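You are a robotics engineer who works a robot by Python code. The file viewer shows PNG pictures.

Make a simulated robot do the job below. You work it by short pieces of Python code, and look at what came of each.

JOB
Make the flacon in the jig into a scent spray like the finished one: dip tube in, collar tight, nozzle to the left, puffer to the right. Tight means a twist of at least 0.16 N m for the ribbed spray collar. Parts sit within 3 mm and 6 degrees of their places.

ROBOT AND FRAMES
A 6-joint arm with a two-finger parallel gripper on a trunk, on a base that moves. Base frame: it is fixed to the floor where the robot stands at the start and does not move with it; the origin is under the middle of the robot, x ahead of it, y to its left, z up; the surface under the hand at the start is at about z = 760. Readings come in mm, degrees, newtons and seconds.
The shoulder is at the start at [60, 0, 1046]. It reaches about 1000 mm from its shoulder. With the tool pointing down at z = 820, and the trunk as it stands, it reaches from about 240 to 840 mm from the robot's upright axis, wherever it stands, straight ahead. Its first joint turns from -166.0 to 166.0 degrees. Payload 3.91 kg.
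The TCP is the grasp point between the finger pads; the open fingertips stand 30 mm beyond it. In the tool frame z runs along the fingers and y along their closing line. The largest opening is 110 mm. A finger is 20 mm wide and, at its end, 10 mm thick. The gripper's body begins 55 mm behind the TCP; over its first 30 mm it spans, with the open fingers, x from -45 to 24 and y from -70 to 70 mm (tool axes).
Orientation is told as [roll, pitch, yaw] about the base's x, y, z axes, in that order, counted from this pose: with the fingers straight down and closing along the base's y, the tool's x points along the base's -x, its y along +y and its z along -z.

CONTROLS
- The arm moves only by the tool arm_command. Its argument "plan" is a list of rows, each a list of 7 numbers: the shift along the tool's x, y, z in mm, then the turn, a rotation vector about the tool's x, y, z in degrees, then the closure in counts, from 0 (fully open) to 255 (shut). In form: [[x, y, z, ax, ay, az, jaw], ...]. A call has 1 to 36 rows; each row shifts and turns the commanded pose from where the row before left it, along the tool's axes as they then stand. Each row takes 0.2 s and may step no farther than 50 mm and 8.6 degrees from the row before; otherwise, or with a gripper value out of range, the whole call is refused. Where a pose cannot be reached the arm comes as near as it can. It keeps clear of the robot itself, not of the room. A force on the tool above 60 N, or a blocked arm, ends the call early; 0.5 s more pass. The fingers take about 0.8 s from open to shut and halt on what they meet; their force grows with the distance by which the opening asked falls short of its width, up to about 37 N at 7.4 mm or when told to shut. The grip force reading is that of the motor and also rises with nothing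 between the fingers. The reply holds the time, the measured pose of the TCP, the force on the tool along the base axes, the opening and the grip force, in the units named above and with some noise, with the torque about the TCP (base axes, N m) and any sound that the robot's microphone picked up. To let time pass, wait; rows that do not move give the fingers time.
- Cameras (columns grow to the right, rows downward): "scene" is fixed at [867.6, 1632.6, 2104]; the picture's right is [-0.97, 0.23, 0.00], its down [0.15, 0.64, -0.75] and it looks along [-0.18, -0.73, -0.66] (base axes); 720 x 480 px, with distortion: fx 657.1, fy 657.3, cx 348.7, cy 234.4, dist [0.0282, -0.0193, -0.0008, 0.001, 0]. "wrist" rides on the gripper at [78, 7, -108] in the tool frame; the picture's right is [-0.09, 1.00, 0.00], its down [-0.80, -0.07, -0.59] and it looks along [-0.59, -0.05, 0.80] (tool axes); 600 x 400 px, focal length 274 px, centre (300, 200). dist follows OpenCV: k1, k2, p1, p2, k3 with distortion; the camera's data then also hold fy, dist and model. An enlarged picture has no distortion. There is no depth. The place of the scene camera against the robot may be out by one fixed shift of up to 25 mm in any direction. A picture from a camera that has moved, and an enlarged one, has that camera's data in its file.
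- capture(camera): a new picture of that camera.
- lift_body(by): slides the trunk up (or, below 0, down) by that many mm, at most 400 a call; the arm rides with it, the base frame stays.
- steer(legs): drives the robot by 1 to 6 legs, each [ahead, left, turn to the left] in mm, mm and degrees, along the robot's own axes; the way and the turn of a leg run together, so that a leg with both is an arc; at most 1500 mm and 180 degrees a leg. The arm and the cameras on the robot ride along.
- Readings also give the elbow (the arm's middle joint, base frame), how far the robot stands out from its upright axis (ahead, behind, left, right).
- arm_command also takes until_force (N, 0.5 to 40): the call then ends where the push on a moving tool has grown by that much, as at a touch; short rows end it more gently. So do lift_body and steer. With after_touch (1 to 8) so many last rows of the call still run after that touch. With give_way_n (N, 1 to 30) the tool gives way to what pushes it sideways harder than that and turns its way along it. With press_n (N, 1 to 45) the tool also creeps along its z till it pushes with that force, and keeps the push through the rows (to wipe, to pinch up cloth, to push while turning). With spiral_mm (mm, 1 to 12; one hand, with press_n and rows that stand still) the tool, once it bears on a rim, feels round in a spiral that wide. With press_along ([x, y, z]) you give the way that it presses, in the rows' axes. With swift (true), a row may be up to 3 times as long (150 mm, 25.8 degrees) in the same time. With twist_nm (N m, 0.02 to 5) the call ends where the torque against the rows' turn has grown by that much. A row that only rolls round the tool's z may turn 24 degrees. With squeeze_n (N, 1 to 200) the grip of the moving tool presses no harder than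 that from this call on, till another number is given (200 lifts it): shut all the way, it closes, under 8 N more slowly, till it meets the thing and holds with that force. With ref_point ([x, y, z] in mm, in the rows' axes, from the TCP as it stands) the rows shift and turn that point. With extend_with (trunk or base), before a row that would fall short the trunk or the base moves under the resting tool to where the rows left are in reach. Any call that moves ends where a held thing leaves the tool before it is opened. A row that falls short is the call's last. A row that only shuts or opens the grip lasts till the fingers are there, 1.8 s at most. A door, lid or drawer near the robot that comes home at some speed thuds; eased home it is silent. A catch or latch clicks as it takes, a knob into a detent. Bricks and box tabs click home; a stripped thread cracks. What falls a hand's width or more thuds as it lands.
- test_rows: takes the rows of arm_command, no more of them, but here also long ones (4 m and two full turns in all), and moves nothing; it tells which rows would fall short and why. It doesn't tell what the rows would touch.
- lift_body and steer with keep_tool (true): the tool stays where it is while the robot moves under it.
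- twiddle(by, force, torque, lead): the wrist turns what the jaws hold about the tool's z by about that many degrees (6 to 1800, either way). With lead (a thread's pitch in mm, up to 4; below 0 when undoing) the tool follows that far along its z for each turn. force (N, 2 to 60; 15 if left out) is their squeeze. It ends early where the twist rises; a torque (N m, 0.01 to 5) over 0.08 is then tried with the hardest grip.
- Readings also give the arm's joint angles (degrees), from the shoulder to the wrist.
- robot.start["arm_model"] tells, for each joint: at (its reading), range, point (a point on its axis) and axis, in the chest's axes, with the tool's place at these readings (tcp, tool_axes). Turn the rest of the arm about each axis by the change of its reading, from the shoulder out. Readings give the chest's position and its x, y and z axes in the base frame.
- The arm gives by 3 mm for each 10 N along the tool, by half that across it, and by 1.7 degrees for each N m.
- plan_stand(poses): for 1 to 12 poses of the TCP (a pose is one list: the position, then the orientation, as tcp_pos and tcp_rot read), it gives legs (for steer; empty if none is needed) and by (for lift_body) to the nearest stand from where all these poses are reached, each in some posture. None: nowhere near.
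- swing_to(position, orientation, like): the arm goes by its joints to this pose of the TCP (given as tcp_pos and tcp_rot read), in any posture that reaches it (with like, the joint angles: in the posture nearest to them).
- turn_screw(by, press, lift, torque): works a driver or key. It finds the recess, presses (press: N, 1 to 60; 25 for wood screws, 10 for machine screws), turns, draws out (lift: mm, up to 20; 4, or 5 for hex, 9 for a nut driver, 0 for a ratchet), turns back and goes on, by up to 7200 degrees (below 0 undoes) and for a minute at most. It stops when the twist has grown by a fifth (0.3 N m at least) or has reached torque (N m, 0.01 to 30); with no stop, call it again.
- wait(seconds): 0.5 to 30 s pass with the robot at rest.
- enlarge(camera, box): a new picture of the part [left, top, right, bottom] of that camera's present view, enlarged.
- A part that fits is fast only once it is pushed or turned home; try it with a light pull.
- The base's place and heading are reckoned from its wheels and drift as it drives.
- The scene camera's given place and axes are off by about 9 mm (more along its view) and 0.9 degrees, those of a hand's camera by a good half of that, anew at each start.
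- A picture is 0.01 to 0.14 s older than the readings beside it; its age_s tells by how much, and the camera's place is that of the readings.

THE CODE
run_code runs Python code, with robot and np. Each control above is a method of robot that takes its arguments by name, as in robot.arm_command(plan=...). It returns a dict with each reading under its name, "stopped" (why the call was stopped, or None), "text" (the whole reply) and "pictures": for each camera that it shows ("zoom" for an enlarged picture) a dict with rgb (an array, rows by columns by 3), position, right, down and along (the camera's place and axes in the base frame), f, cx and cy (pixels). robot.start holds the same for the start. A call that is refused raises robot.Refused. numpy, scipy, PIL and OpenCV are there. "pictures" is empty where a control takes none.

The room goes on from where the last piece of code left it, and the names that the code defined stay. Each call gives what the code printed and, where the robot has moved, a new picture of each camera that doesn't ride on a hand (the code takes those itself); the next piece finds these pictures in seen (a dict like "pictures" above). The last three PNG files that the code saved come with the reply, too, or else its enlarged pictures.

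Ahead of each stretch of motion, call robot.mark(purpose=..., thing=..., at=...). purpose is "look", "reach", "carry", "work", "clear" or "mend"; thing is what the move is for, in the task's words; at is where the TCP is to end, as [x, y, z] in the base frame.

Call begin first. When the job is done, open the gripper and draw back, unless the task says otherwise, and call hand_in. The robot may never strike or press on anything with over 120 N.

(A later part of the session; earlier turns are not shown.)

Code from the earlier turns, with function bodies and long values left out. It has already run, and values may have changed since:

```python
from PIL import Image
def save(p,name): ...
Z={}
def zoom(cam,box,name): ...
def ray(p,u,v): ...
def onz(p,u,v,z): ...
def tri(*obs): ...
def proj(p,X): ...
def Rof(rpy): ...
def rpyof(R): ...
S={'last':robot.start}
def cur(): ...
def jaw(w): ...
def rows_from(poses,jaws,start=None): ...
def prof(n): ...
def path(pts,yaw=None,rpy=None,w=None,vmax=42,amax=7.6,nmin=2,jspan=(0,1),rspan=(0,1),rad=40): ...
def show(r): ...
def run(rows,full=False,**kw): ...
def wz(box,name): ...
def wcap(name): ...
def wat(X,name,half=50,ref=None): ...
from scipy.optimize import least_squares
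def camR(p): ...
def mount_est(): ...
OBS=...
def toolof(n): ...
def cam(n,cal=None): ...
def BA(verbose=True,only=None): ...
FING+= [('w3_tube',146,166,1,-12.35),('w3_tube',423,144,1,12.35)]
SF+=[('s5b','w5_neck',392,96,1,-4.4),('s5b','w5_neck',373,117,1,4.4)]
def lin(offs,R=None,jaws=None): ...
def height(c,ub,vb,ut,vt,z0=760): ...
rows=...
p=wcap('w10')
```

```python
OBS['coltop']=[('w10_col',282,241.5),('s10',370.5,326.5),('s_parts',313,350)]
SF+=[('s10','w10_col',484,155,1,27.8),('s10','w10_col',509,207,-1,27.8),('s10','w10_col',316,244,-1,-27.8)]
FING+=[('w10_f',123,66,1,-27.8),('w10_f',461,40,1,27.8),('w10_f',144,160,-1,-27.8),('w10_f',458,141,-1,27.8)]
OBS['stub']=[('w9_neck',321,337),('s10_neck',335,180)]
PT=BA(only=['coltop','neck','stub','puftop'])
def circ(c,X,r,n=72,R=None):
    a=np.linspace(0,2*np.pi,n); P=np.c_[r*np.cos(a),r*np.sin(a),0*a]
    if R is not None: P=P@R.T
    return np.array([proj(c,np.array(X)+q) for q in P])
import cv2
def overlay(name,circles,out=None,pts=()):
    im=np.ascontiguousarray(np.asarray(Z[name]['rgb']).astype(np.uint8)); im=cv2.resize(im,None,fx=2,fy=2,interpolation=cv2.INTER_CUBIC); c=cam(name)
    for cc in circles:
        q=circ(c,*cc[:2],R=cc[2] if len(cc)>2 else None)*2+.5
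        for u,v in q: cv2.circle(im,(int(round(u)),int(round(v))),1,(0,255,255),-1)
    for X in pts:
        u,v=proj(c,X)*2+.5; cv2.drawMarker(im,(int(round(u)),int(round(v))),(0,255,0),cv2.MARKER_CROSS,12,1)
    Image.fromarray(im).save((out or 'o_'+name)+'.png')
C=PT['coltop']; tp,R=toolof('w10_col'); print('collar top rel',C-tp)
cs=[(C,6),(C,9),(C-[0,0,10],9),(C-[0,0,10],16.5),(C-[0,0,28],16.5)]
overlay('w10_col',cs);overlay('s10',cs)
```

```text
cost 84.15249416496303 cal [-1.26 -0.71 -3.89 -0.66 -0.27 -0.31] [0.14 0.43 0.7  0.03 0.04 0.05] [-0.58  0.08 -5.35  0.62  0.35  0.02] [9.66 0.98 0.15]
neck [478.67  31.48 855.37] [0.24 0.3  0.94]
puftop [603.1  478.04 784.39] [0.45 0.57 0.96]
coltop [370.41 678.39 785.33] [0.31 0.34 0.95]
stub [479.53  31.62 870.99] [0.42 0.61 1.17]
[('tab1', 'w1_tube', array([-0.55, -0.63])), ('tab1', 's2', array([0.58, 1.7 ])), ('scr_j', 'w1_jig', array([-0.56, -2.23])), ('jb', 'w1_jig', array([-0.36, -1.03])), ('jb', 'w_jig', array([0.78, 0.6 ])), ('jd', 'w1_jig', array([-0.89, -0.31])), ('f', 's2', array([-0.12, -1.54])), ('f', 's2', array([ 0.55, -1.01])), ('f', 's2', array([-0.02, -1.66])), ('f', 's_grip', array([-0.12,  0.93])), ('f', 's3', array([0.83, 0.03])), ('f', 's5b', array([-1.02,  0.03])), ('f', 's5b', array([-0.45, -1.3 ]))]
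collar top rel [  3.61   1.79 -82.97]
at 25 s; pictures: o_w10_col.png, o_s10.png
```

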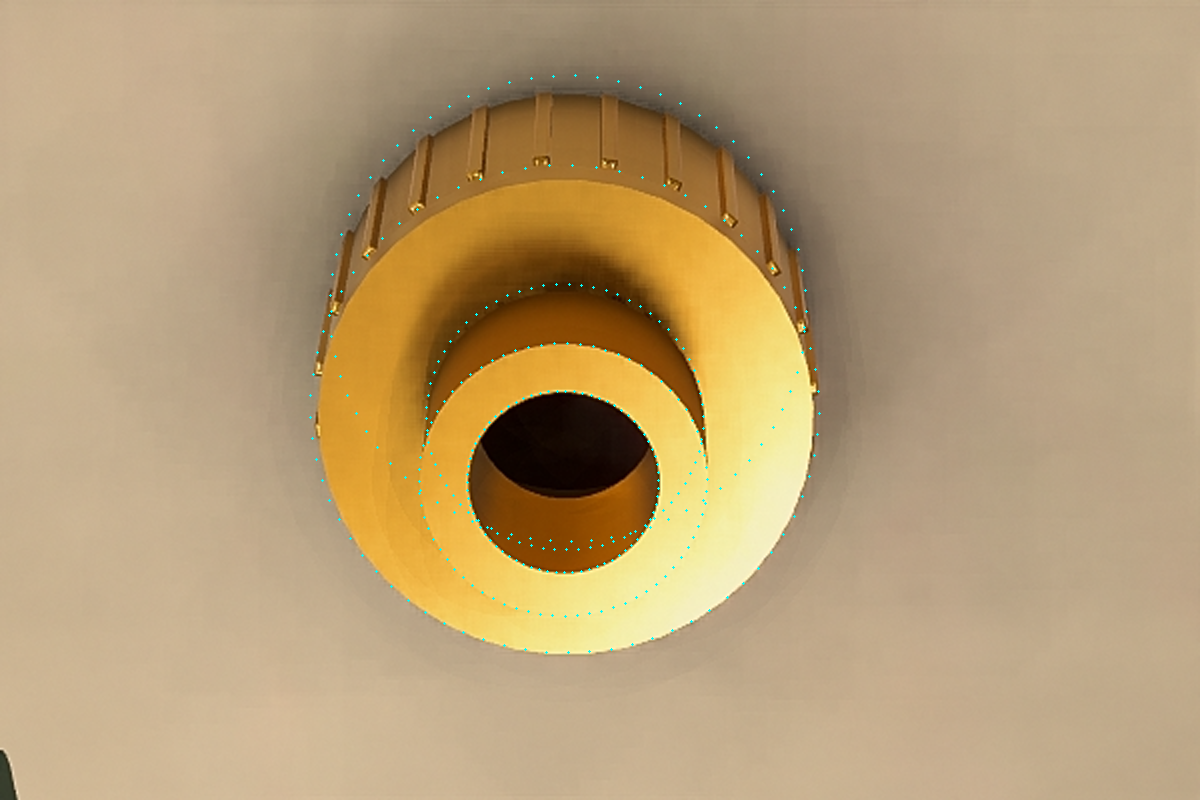

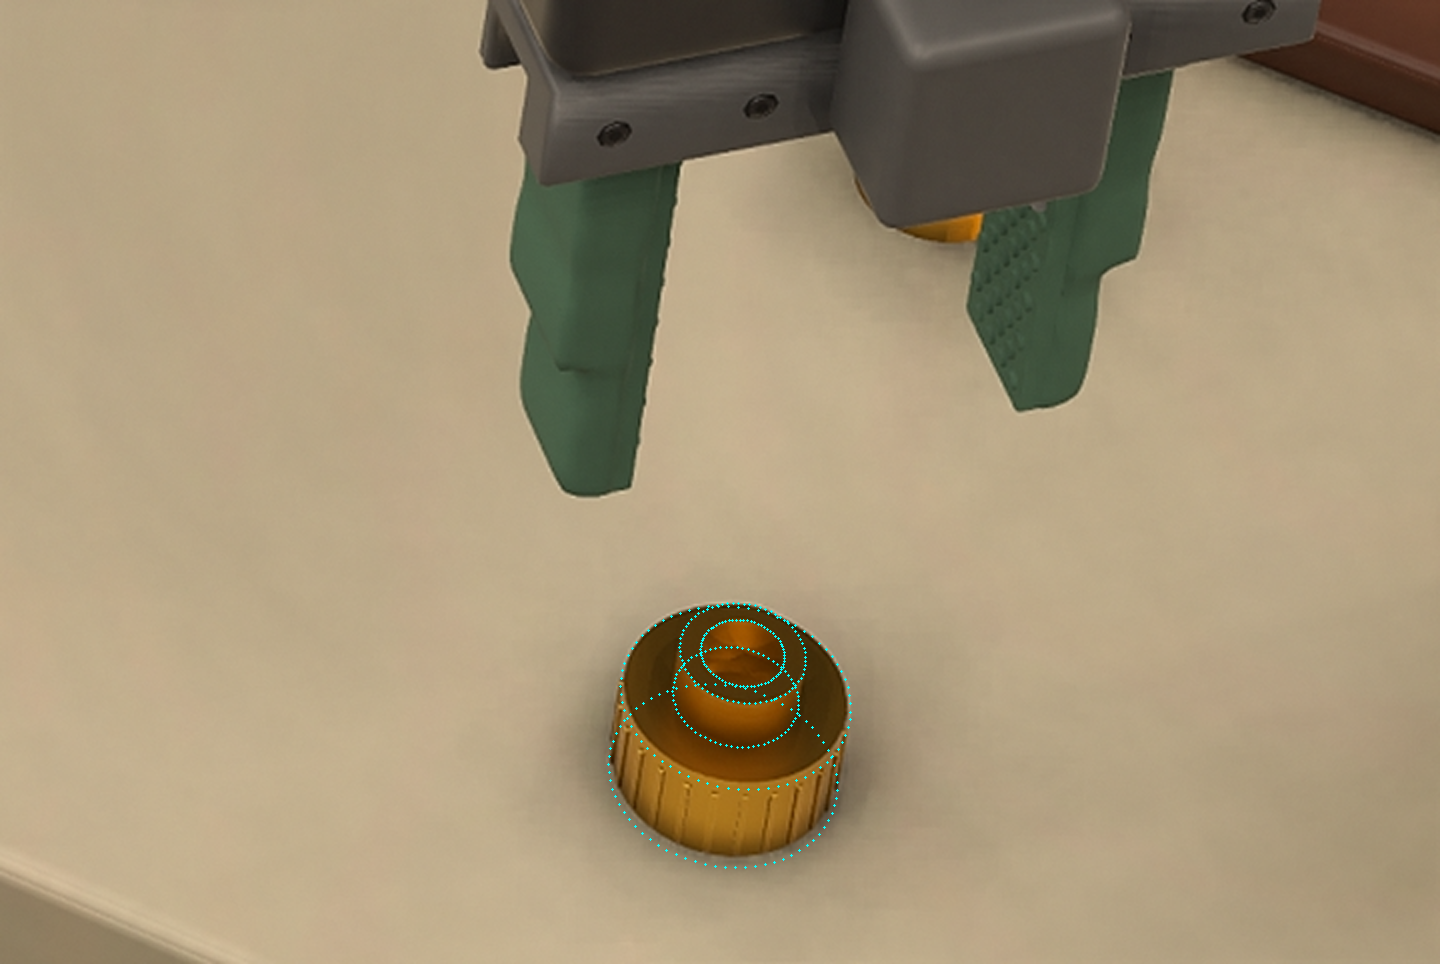

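```python
tgt=np.array([370.4,678.4,793.5])
robot.mark(purpose='reach',thing='collar',at=list(tgt))
rows=path([tgt+[0,0,35],tgt],yaw=90,w=46,vmax=20,rad=15)
r=run(rows)
wz([245,115,365,195],'w11_col')
zoom('scene',[410,335,485,390],'s11')
tp,R=toolof('w11_col'); print(R.T@(PT['coltop']-tp))
C=PT['coltop']; cs=[(C,6),(C,9),(C-[0,0,9],16),(C-[0,0,26],16)]
overlay('w11_col',cs)
```

```text
{'time_s': 26.6, 'tcp_pos': [369.8, 677.0, 792.8], 'tcp_rot': [0.0, -0.1, 89.8], 'wrist_force': [0.0, 0.2, -0.3], 'moment': [0.02, 0.0, -0.02], 'grip_width': 46.1, 'grip_force': 0.0, 'joint angles': [-70.4, 80.5, 0.0, 28.7, 0.1, 70.6, -19.5], 'stopped': None}
[-1.35 -0.61  7.48]
at 27 s; pictures: scene, w11_col.png, s11.png, o_w11_col.png
```

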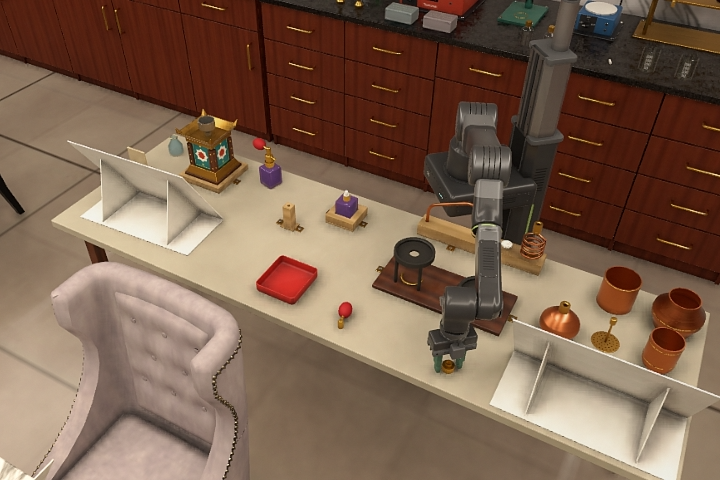

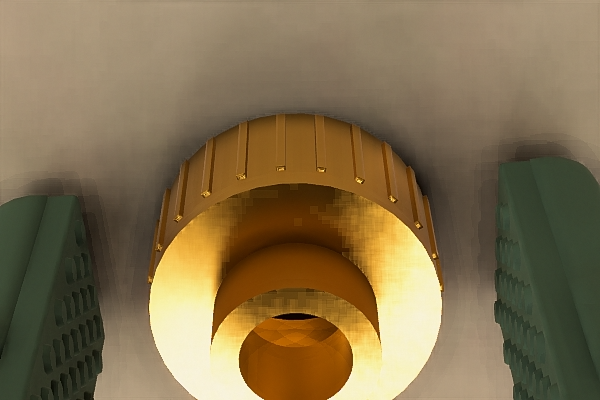

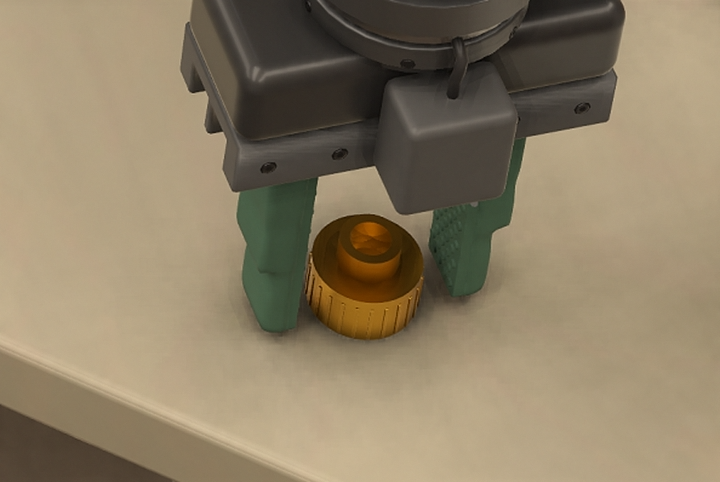

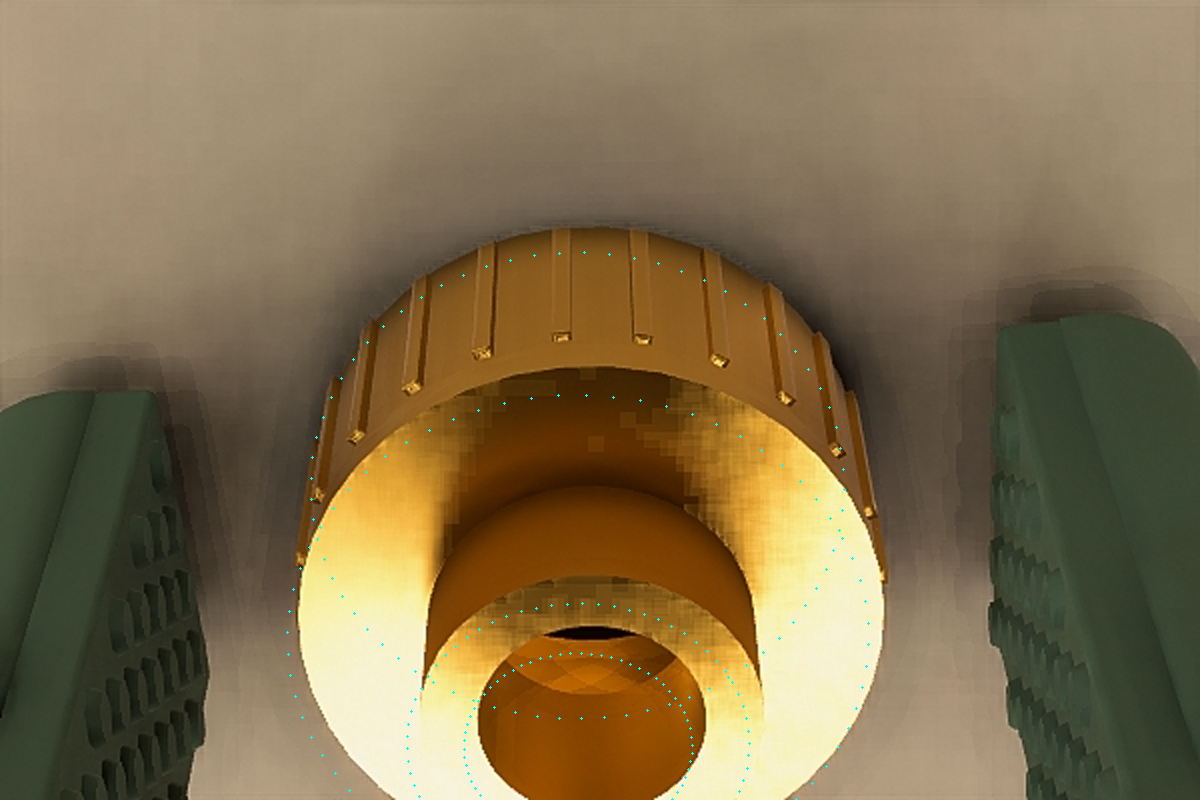

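```python
robot.mark(purpose='reach',thing='collar',at=S['last']['tcp_pos'])
r=run([[0,0,0,0,0,0,255]],squeeze_n=30)
wz([240,120,370,207],'w12_col')
p,R=cur()
N=np.array([479.0,31.5,855.4])
rows=path([p+[0,0,215],[N[0],N[1],1005],[N[0],N[1],925]],yaw=165,vmax=46,amax=8.2,rad=90,rspan=(0.1,0.93))
print(len(rows)); print(robot.test_rows(plan=rows)['text'])
```

```text
{'time_s': 27.6, 'tcp_pos': [369.3, 677.3, 792.9], 'tcp_rot': [0.0, -0.2, 89.8], 'wrist_force': [-1.2, -0.3, -0.4], 'moment': [0.01, -0.01, 0.01], 'grip_width': 31.1, 'grip_force': 28.2, 'joint angles': [-70.4, 80.4, 0.0, 28.8, 0.1, 70.5, -19.4], 'stopped': None}
25
every row is in reach
at 28 s; pictures: scene, w12_col.png
```

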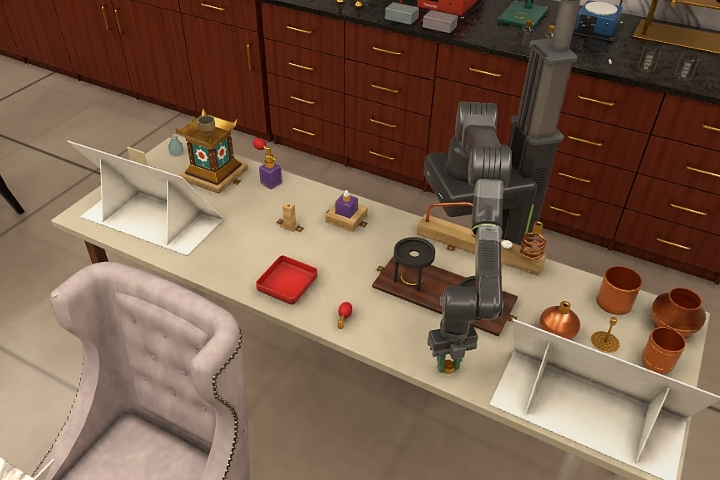

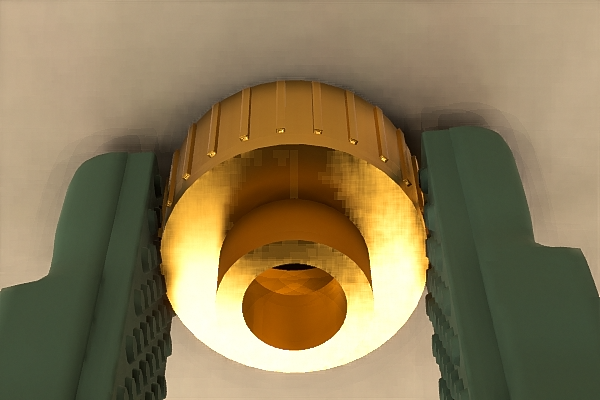

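```python
robot.mark(purpose='carry',thing='collar',at=[479,31.5,885])
rows=path([p+[0,0,215],[N[0],N[1],1008],[N[0],N[1],942]],yaw=165,vmax=46,amax=8.2,rad=90,rspan=(0.1,0.93))
r=run(rows)
wz([235,80,365,210],'w13_neck')
zoom('scene',[322,165,372,215],'s13')
```

```text
{'time_s': 33.4, 'tcp_pos': [480.2, 31.9, 942.5], 'tcp_rot': [0.0, -0.2, 165.1], 'wrist_force': [-0.7, -0.8, -1.2], 'moment': [0.04, 0.01, 0.02], 'grip_width': 31.1, 'grip_force': 28.5, 'joint angles': [-13.1, 32.8, 0.0, 101.2, 0.2, 45.9, -152.1], 'stopped': None}
at 33 s; pictures: scene, w13_neck.png, s13.png
```

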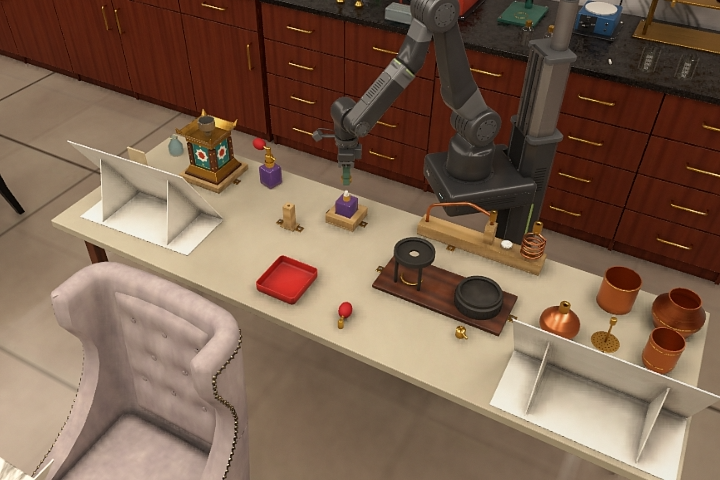

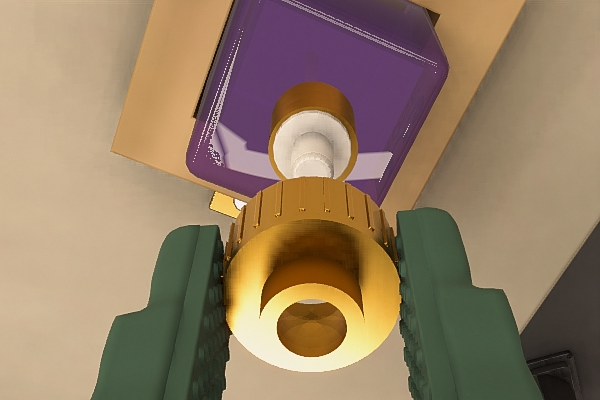

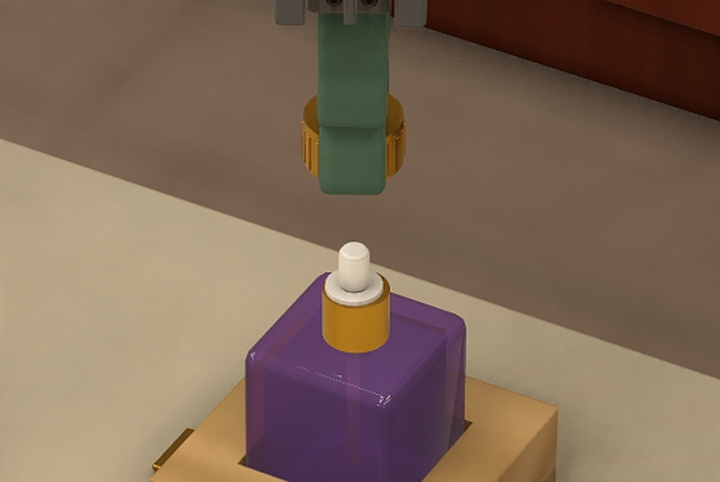

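```python
wz([255,95,355,162],'w13_n2')
wz([255,135,355,202],'w13_c2')
def fitcirc(name,pts,z=None,r=None,tool=False):
    """fit a level circle to edge pixels; z fixed"""
    c=cam(name)
    if tool:
        tp,R=toolof(name); P=[]
        for u,v in pts:
            o,d=ray(c,u,v); o=R.T@(o-tp); d=R.T@d; P.append(o+d*(z-o[2])/d[2])
        P=np.array(P)
    else: P=np.array([onz(c,u,v,z) for u,v in pts])
    f=lambda x: np.linalg.norm(P[:,:2]-x[:2],axis=1)-(r or x[2])
    s=least_squares(f,np.r_[P[:,:2].mean(0),8]); return s.x,np.abs(s.fun).max()
print(fitcirc('w12_col',[(242,305),(347,304),(295,263),(295,350)],z=7.4,tool=True))
print(fitcirc('w12_col',[(163,258),(427,254),(295,144),(295,373)],z=16.4,tool=True))
N=PT['neck']; cs=[(N,11),(N-[0,0,19],11),(N+[0,0,2],9.5)]
overlay('w13_n2',cs)
```

```text
(array([0.51, 0.1 , 5.96]), np.float64(0.003360845334125173))
(array([ 0.35,  0.17, 15.87]), np.float64(0.1878362505840947))
at 33 s; pictures: w13_n2.png, w13_c2.png, o_w13_n2.png
```

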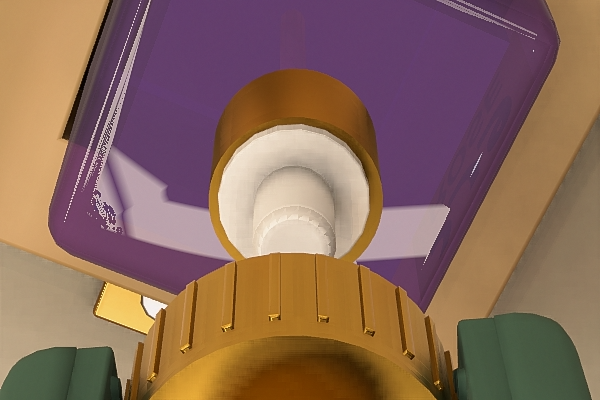

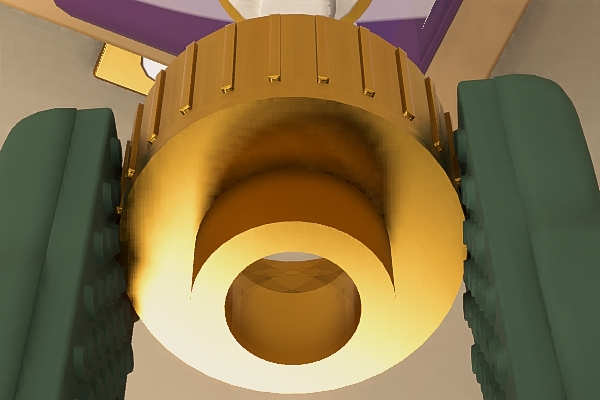

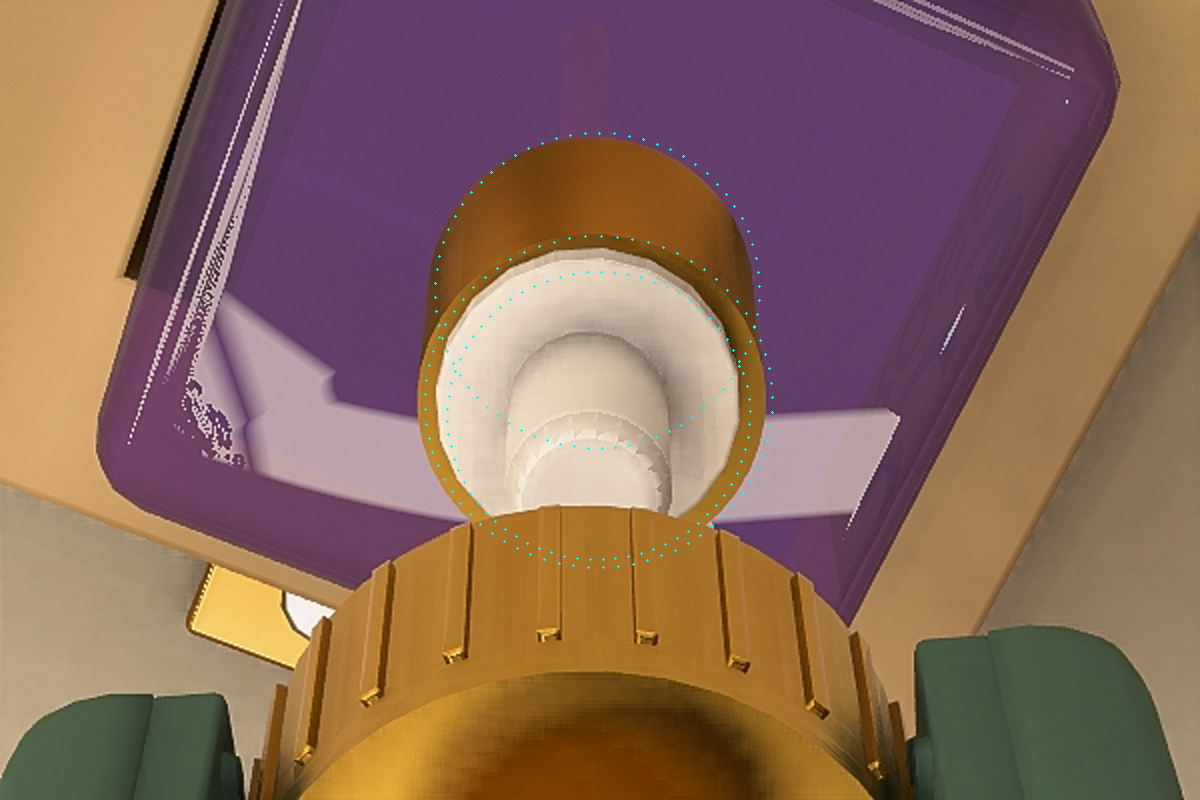

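```python
tg=np.array([478.4,31.9,0])
robot.mark(purpose='carry',thing='collar',at=[478.4,31.9,885])
rows=path([tg+[0,0,925],tg+[0,0,897]],yaw=165,vmax=12,rad=8)
r=run(rows)
wz([255,115,355,182],'w14_n')
zoom('scene',[328,175,366,210],'s14')
N=PT['neck']; cs=[(N,11),(N-[0,0,18.5],11)]
overlay('w14_n',cs)
```

```text
{'time_s': 34.8, 'tcp_pos': [479.3, 32.0, 897.1], 'tcp_rot': [-0.1, 0.3, 165.1], 'wrist_force': [-0.5, 0.7, 0.3], 'moment': [0.0, -0.03, 0.0], 'grip_width': 31.1, 'grip_force': 28.4, 'joint angles': [-13.3, 38.1, 0.0, 103.1, -0.1, 38.4, -151.7], 'stopped': None}
at 35 s; pictures: scene, w14_n.png, s14.png, o_w14_n.png
```

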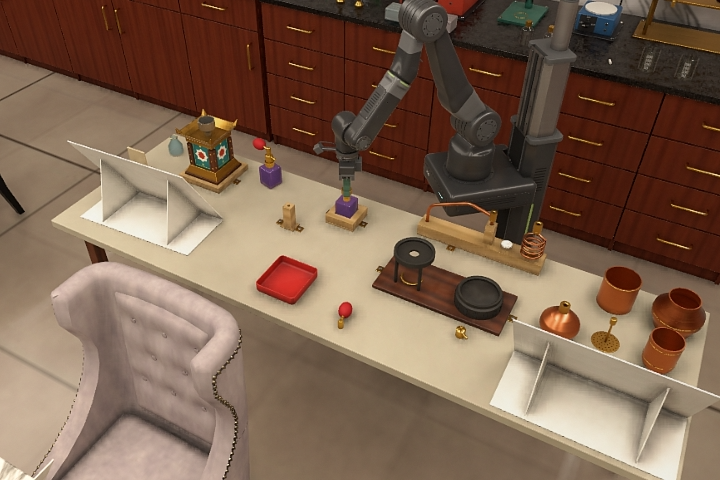

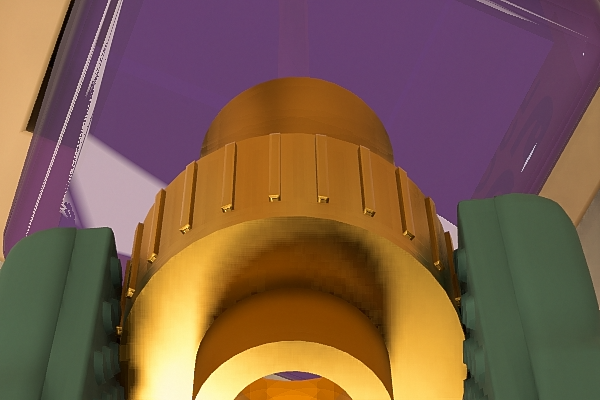

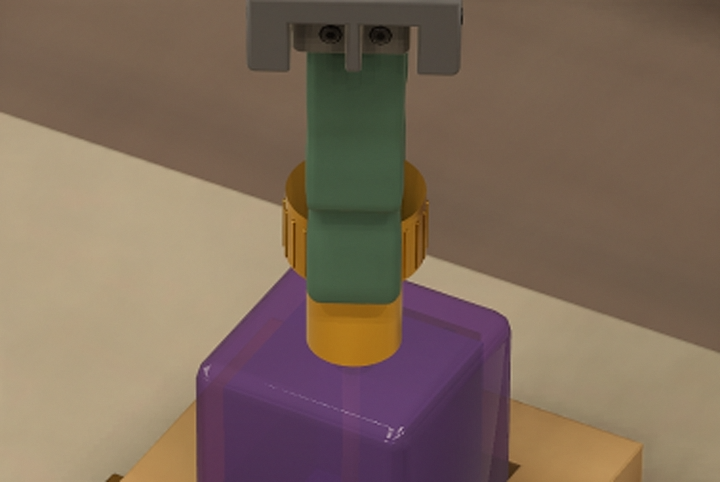

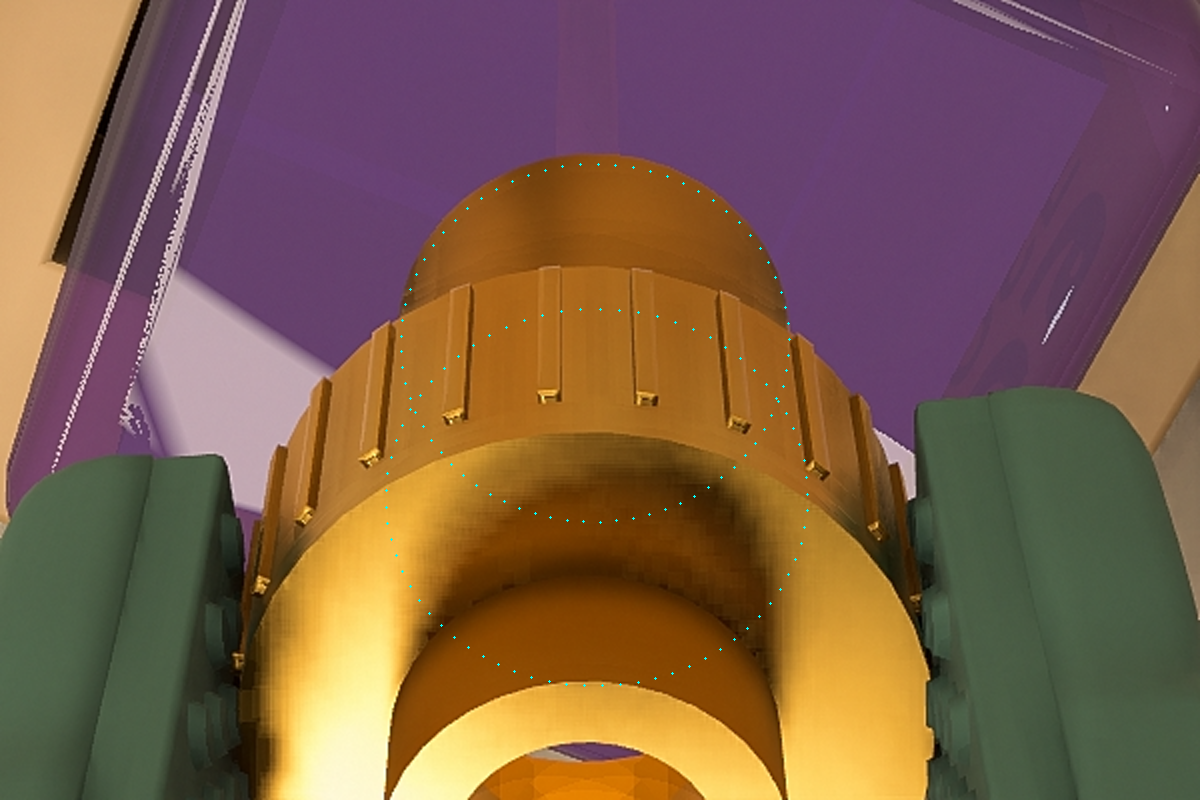

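```python
offs=[[0,-0.2,-z] for z in (3,6,8,10,12,13.5,15,16.5,18,19.5,21,22.5,24)]
robot.mark(purpose='carry',thing='collar',at=[479.2,31.8,884])
r=run(lin(offs),until_force=4,full=True)
wz([255,115,355,182],'w15_n')
zoom('scene',[328,175,366,210],'s15')
```

```text
time_s: 37.0
tcp_pos: [478.7, 31.2, 883.3]
tcp_rot: [-0.1, 0.3, 165.1]
wrist_force: [-0.3, 0.5, -0.4]
moment: [0.02, 0.02, 0.02]
grip_width: 31.1
grip_force: 28.8
joint angles: [-13.2, 39.9, 0.0, 103.4, -0.1, 36.3, -151.8]
elbow: [290.2, 53.3, 1404.3]
joints allow a turn about the tool's z of: [320.0, -20.0]
trunk travel left (down, up): [-461.0, 79.0]
robot x, y, heading: [-0.8, 0.3, 0.0]
stands out: [578.0, 280.0, 280.0, 280.0]
chest position: [0.5, 0.3, 1046.2]
chest axes: [[1.0, 0.0001, -0.0011], [-0.0001, 1.0, -0.0004], [0.0011, 0.0004, 1.0]]
stopped in row 9: the force on the tool changed by as much as was asked; the commanded pose now lies on the row's line, as far along as the tool got
at 37 s; pictures: scene, w15_n.png, s15.png
```

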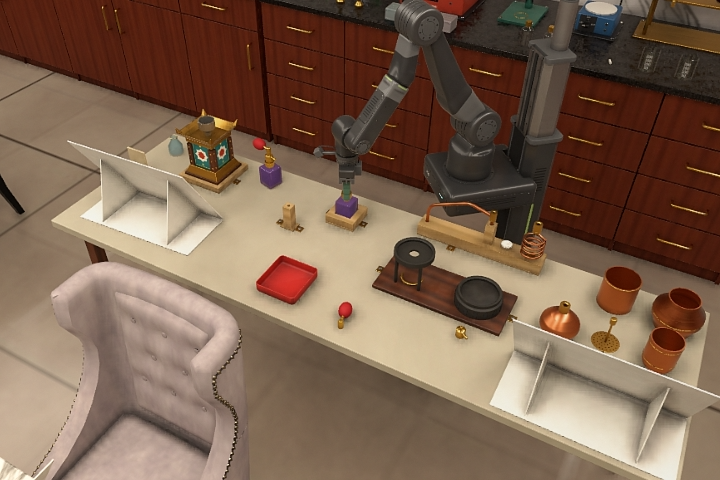

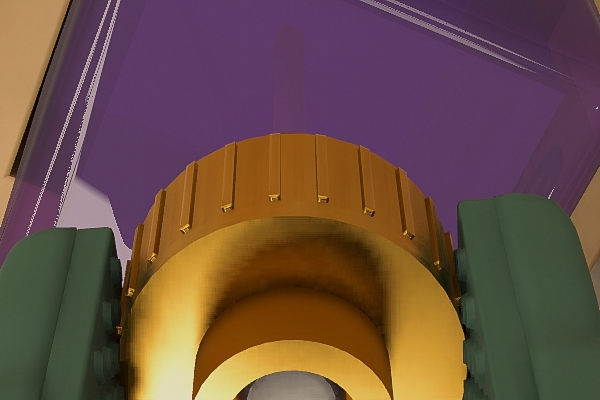

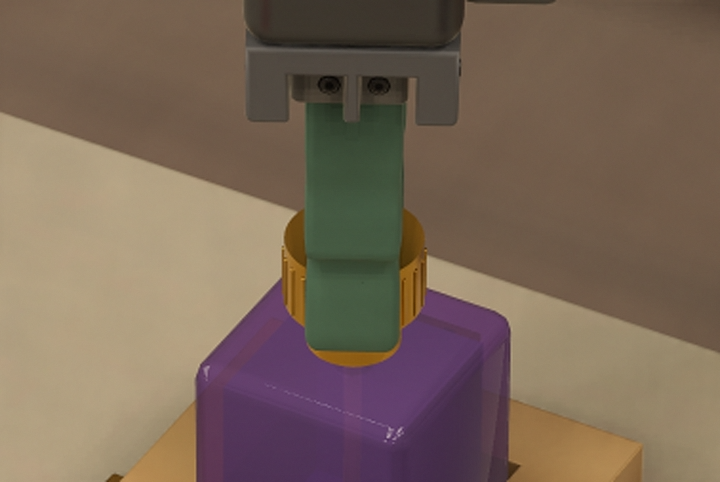

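```python
robot.mark(purpose='work',thing='collar',at=[478.7,31.3,880])
rows=[[0,0,0,0,0,a,255] for a in [4,8]+[12]*24+[8,4]]
r=run(rows,press_n=5,twist_nm=0.12,full=True)
S['yaw']=r['tcp_rot'][2]
wz([255,135,355,202],'w16_n')
zoom('scene',[328,175,366,210],'s16')
```

```text
time_s: 43.0
tcp_pos: [479.2, 32.7, 881.1]
tcp_rot: [0.1, 0.0, -146.7]
wrist_force: [-0.7, -3.2, 6.6]
moment: [-0.01, 0.02, 0.01]
grip_width: 31.1
grip_force: 28.9
joint angles: [-13.3, 40.3, 0.0, 103.2, -0.1, 36.4, 160.1]
elbow: [296.2, 55.8, 1403.9]
joints allow a turn about the tool's z of: [10.0, -330.0]
trunk travel left (down, up): [-461.0, 79.0]
robot x, y, heading: [-0.8, 0.3, 0.0]
stands out: [574.0, 280.0, 280.0, 280.0]
chest position: [-0.0, 0.0, 1046.4]
chest axes: [[1.0, 0.0, -0.0007], [0.0, 1.0, -0.0001], [0.0007, 0.0001, 1.0]]
at 43 s; pictures: scene, w16_n.png, s16.png
```

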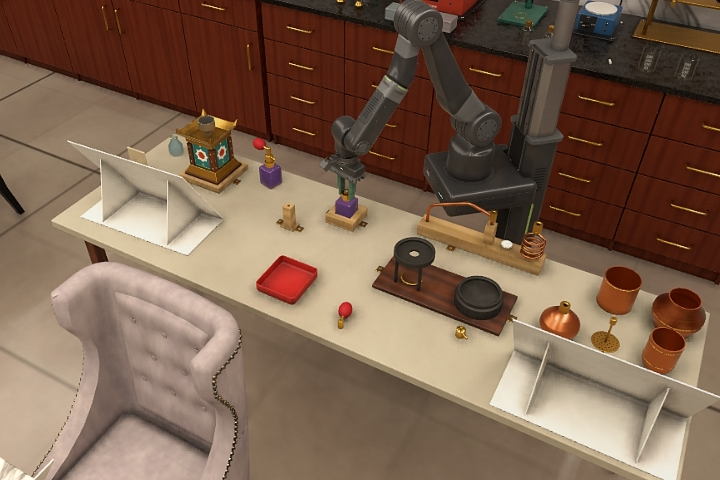

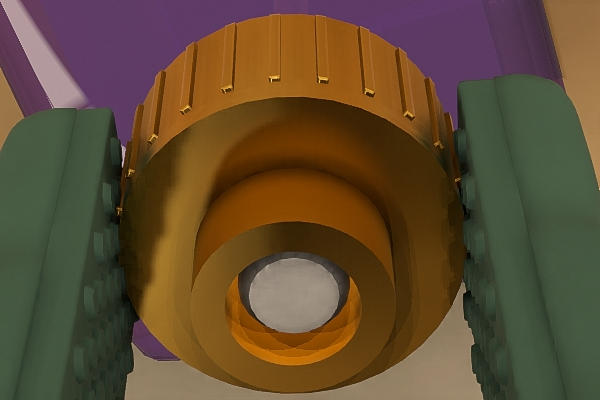

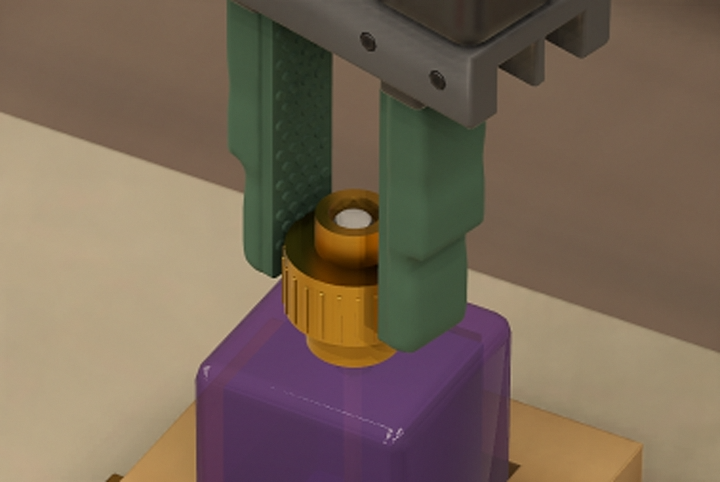

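```python
zoom('scene',[245,132,295,178],'s_fin2')
OBS['fnoz']=[('s_fin',359,216),('w1_fin',313,240)]
X,e=tri(*[(cam(n),u,v) for n,u,v in OBS['fnoz']]); print(X,e)
c=cam('s_fin'); print([onz(c,u,v,760) for u,v in [(251,392),(327,437),(413,392)]])
for z in (826,830,834): print(z,[onz(c,u,v,z) for u,v in [(241,274),(317,318),(404,272)]])
c=cam('w1_fin'); print('edge',[onz(c,u,v,830) for u,v in [(270,112),(404,181),(209,205)]])
```

```text
[ 669.9  -191.22  873.07] [0.41956456954345495, 0.4195645695435475]
[array([ 723.27, -226.77,  760.  ]), array([ 694.07, -183.72,  760.  ]), array([ 649.82, -209.22,  760.  ])]
826 [array([ 722.23, -227.49,  826.  ]), array([ 693.56, -184.92,  826.  ]), array([ 649.43, -211.75,  826.  ])]
830 [array([ 722.69, -221.67,  830.  ]), array([ 694.11, -179.24,  830.  ]), array([ 650.11, -205.98,  830.  ])]
834 [array([ 723.14, -215.85,  834.  ]), array([ 694.66, -173.55,  834.  ]), array([ 650.8 , -200.21,  834.  ])]
edge [array([ 650.91, -208.53,  830.  ]), array([ 688.94, -183.75,  830.  ]), array([ 678.17, -247.74,  830.  ])]
at 43 s; pictures: s_fin2.png
```

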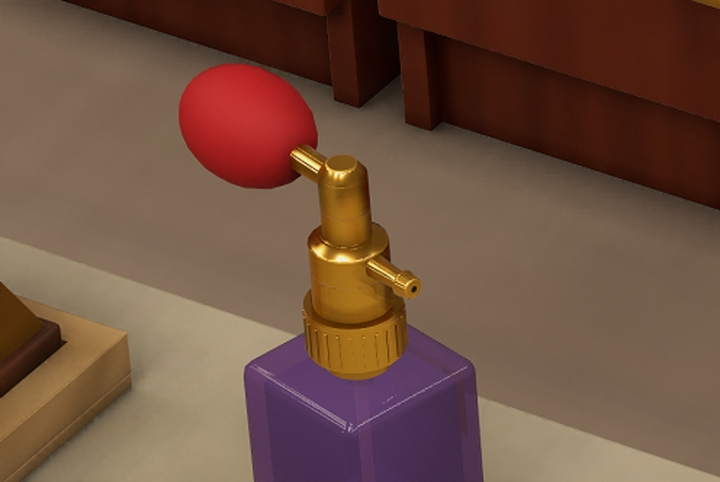

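```python
def zfit(name,ax,r,u,v,lo=760,hi=960):
    c=cam(name); best=None
    for z in np.arange(lo,hi,.1):
        q=circ(c,[ax[0],ax[1],z],r,180) if r>0 else np.array([proj(c,[ax[0],ax[1],z])])
        i=np.argmax(q[:,1]); e=abs(q[i,1]-v)
        if best is None or e<best[0]: best=(e,round(z,1),q[i])
    return best[1:]
ax=[686.3,-217.5]
for lab,r_,u,v in [('neck base',11,357,379),('collar bottom',16,357,372),('collar top',16,356,329),('head bottom',13,354,323),('head shoulder',13,349,266),('puf bottom',8,347,246),('puf top',0,342,162)]:
    print(lab,zfit('s_fin2',ax,r_,u,v,800,940))
ax=[478.8,31.8]
for lab,r_,u,v in [('neck base',11,354,366),('collar bottom',16,354,346),('collar top',16,354,288),('spigot top',0,352,213)]:
    print(lab,zfit('s16',ax,r_,u,v,800,940))
```

```text
neck base (np.float64(829.7), array([355.  , 378.97]))
collar bottom (np.float64(835.9), array([352.18, 371.99]))
collar top (np.float64(852.5), array([348.3 , 329.12]))
head bottom (np.float64(852.8), array([349.07, 323.01]))
head shoulder (np.float64(874.6), array([343.91, 266.07]))
puf bottom (np.float64(878.9), array([344.3 , 245.94]))
puf top (np.float64(905.3), array([340.27, 161.91]))
neck base (np.float64(837.6), array([353.56, 366.06]))
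collar bottom (np.float64(847.2), array([353.64, 346.14]))
collar top (np.float64(863.8), array([353.76, 288.01]))
spigot top (np.float64(873.0), array([353.8 , 213.02]))
at 43 s; pictures: none, as the robot has not moved
```

```python
robot.mark(purpose='work',thing='collar',at=[478.8,32,878.5])
jo=int(jaw(42))
first=lin([[-0.2,-0.5,1.8]])
rows=first+[[0,0,0,0,0,0,jo]]+[[0,0,0,0,0,-a,jo] for a in [8,16]+[24]*11+[18,10]]
r=run(rows); S['yaw']=r['tcp_rot'][2]
wz([245,130,365,210],'w17_n')
```

```text
{'time_s': 47.1, 'tcp_pos': [479.5, 32.7, 881.0], 'tcp_rot': [0.0, 0.2, 169.3], 'wrist_force': [0.0, 0.5, 0.8], 'moment': [0.0, -0.02, 0.0], 'grip_width': 42.2, 'grip_force': 0.0, 'joint angles': [-13.3, 40.3, 0.0, 103.3, -0.1, 36.2, -156.0], 'stopped': None}
at 47 s; pictures: scene, w17_n.png
```

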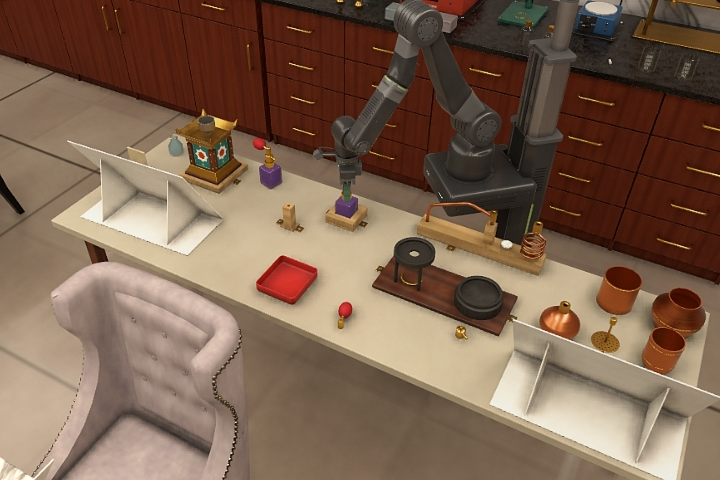

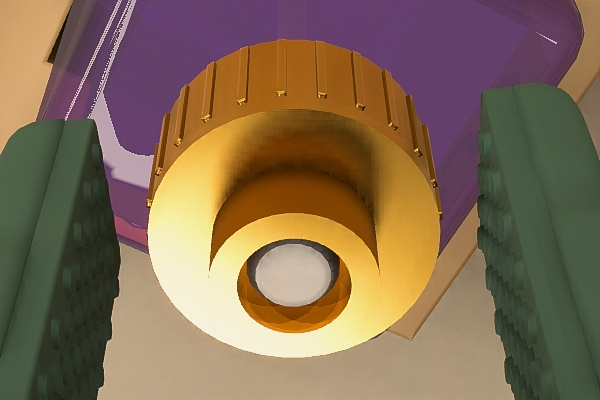

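```python
print(fitcirc('w17_n',[(237,287),(352,285),(294,239),(294,333)],z=7.4,tool=True))
robot.mark(purpose='work',thing='collar',at=[479,32,878.5])
r=run([[0,0,0,0,0,0,255]],squeeze_n=30)
rows=[[0,0,0,0,0,a,255] for a in [4,8]+[12]*14+[10]*12+[8,6,4]]
r=run(rows,press_n=4,twist_nm=0.10,full=True)
S['yaw']=r['tcp_rot'][2]
wz([255,135,355,202],'w18_n')
zoom('scene',[328,175,366,210],'s18')
```

```text
(array([0.17, 0.13, 5.97]), np.float64(0.03107866637868728))
{'time_s': 48.0, 'tcp_pos': [479.4, 31.4, 880.4], 'tcp_rot': [0.0, 0.0, 168.9], 'wrist_force': [0.3, 0.0, -0.1], 'moment': [0.02, 0.0, 0.0], 'grip_width': 30.7, 'grip_force': 27.5, 'joint angles': [-13.2, 40.3, 0.0, 103.3, 0.0, 36.3, -155.7], 'stopped': None}
time_s: 54.6
tcp_pos: [479.5, 32.0, 878.8]
tcp_rot: [0.0, 0.0, -149.1]
wrist_force: [0.0, -1.0, 5.0]
moment: [0.0, 0.04, 0.01]
grip_width: 30.3
grip_force: 27.6
joint angles: [-13.2, 40.6, 0.0, 103.2, 0.0, 36.1, 162.4]
elbow: [296.6, 58.9, 1402.9]
joints allow a turn about the tool's z of: [10.0, -330.0]
trunk travel left (down, up): [-461.0, 79.0]
robot x, y, heading: [-0.8, 0.3, 0.0]
stands out: [575.0, 280.0, 280.0, 280.0]
chest position: [0.2, 0.1, 1046.4]
chest axes: [[1.0, -0.0001, -0.0009], [0.0001, 1.0, -0.0002], [0.0009, 0.0002, 1.0]]
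at 55 s; pictures: scene, w18_n.png, s18.png
```

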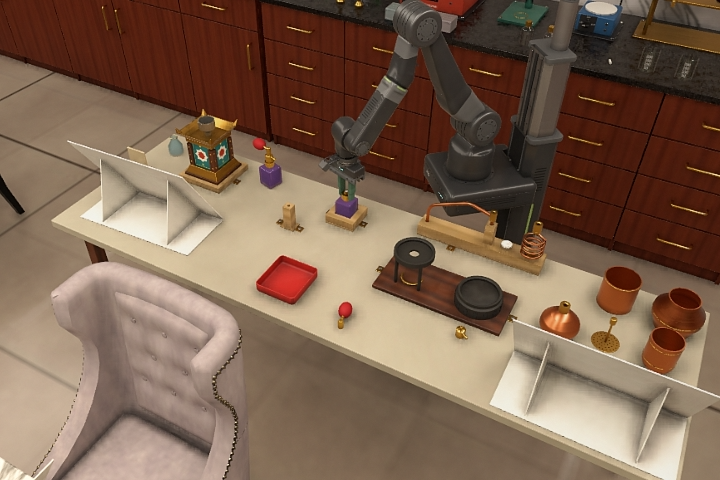

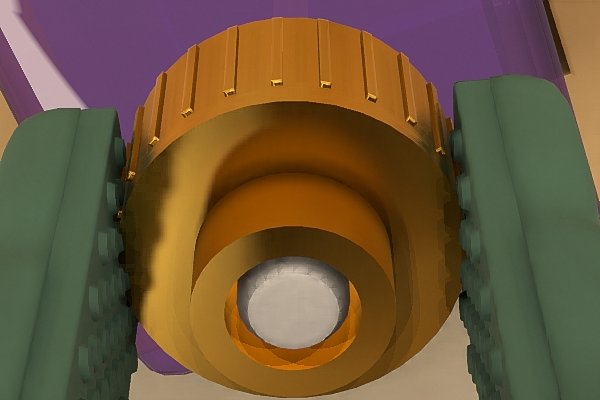

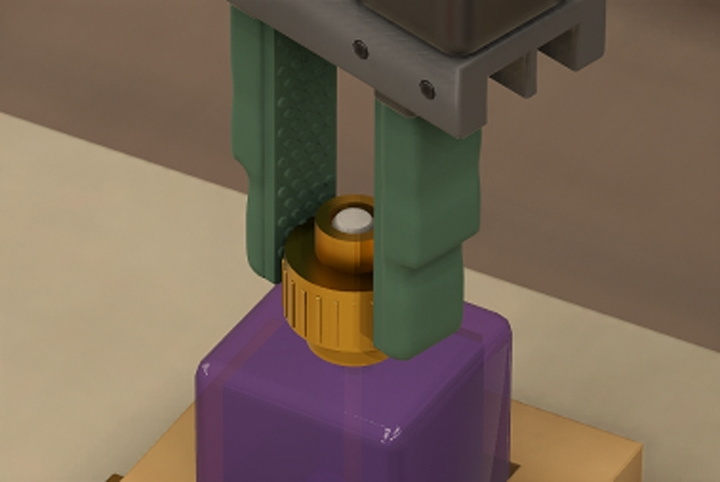

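```python
print(zfit('s18',[478.8,31.8],16,354,352,800,940))
robot.mark(purpose='work',thing='collar',at=[479,32,877])
rows=lin([[0,-0.2,1.4]])+[[0,0,0,0,0,0,jo]]+[[0,0,0,0,0,-a,jo] for a in [8,18]+[24]*11+[18,10]]+[[0,0,0,0,0,0,jo],[0,0,0,0,0,0,255]]
r=run(rows,squeeze_n=30)
rows=[[0,0,0,0,0,a,255] for a in [4,8]+[10]*12+[7]*22]
r=run(rows,press_n=4,twist_nm=0.10,full=True)
S['yaw']=r['tcp_rot'][2]
wz([255,135,355,202],'w19_n')
zoom('scene',[328,175,366,210],'s19')
```

```text
(np.float64(845.5), array([353.62, 352.06]))
{'time_s': 59.4, 'tcp_pos': [479.4, 31.9, 879.0], 'tcp_rot': [0.0, 0.2, 169.4], 'wrist_force': [0.7, 2.4, 1.8], 'moment': [0.01, -0.06, 0.03], 'grip_width': 31.3, 'grip_force': 28.2, 'joint angles': [-13.2, 40.5, 0.0, 103.4, -0.1, 35.8, -155.9], 'stopped': None}
time_s: 67.0
tcp_pos: [478.6, 31.5, 877.6]
tcp_rot: [0.0, 0.0, -116.9]
wrist_force: [-1.1, -0.6, 4.6]
moment: [0.03, -0.02, 0.05]
grip_width: 31.2
grip_force: 28.2
joint angles: [-13.2, 40.9, 0.0, 103.2, 0.0, 35.9, 130.2]
elbow: [295.6, 54.6, 1406.4]
joints allow a turn about the tool's z of: [40.0, -300.0]
trunk travel left (down, up): [-461.0, 79.0]
robot x, y, heading: [-0.8, 0.3, 0.0]
stands out: [543.0, 280.0, 280.0, 280.0]
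chest position: [-0.0, 0.1, 1046.4]
chest axes: [[1.0, 0.0, -0.0007], [0.0, 1.0, -0.0002], [0.0007, 0.0002, 1.0]]
at 67 s; pictures: scene, w19_n.png, s19.png
```

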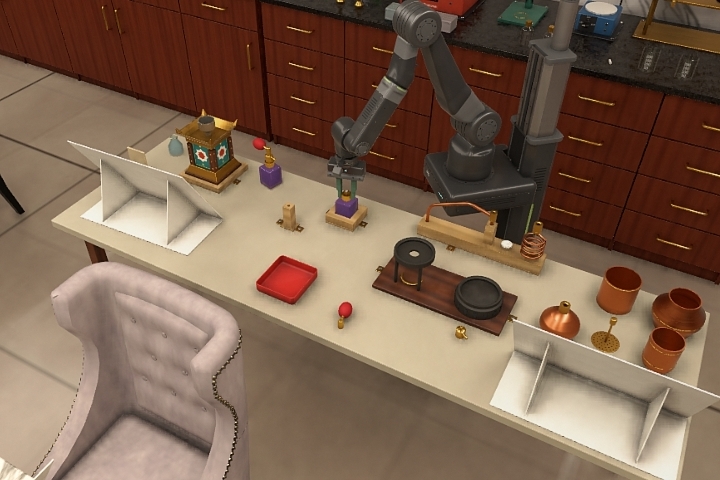

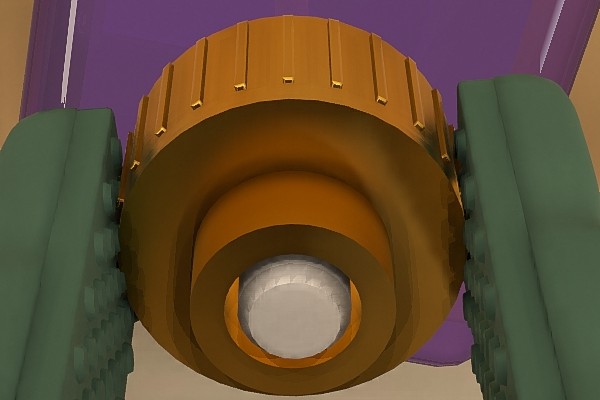

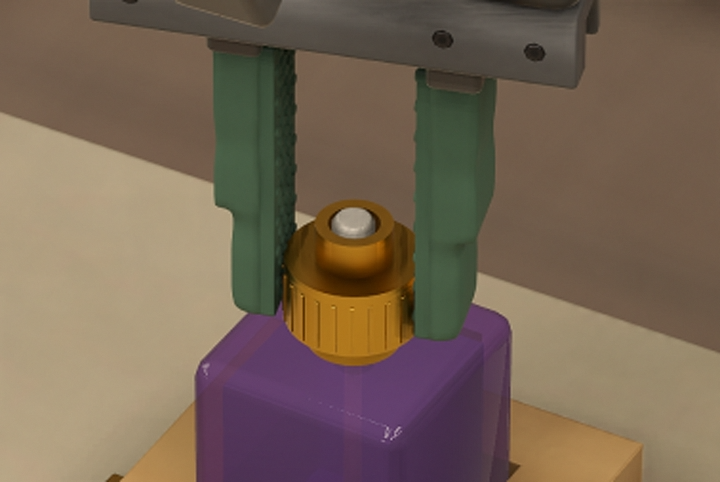

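```python
robot.mark(purpose='work',thing='collar',at=[478.6,31.5,877.4])
rows=[[0,0,0,0,0,3,255]]*12
r=run(rows,twist_nm=0.17,full=True)
S['yaw']=r['tcp_rot'][2]
wz([255,135,355,202],'w20_n')
```

```text
time_s: 69.8
tcp_pos: [478.4, 31.8, 877.4]
tcp_rot: [0.1, 0.2, -152.8]
wrist_force: [1.2, 1.5, 1.5]
moment: [-0.02, -0.06, -0.01]
grip_width: 31.2
grip_force: 28.6
joint angles: [-13.2, 40.7, 0.0, 103.5, 0.1, 35.5, 166.0]
elbow: [296.6, 54.0, 1406.0]
joints allow a turn about the tool's z of: [0.0, -340.0]
trunk travel left (down, up): [-461.0, 79.0]
robot x, y, heading: [-0.8, 0.3, 0.0]
stands out: [577.0, 280.0, 280.0, 280.0]
chest position: [0.4, 0.4, 1046.3]
chest axes: [[1.0, 0.0, -0.001], [0.0, 1.0, -0.0005], [0.001, 0.0005, 1.0]]
at 70 s; pictures: scene, w20_n.png
```

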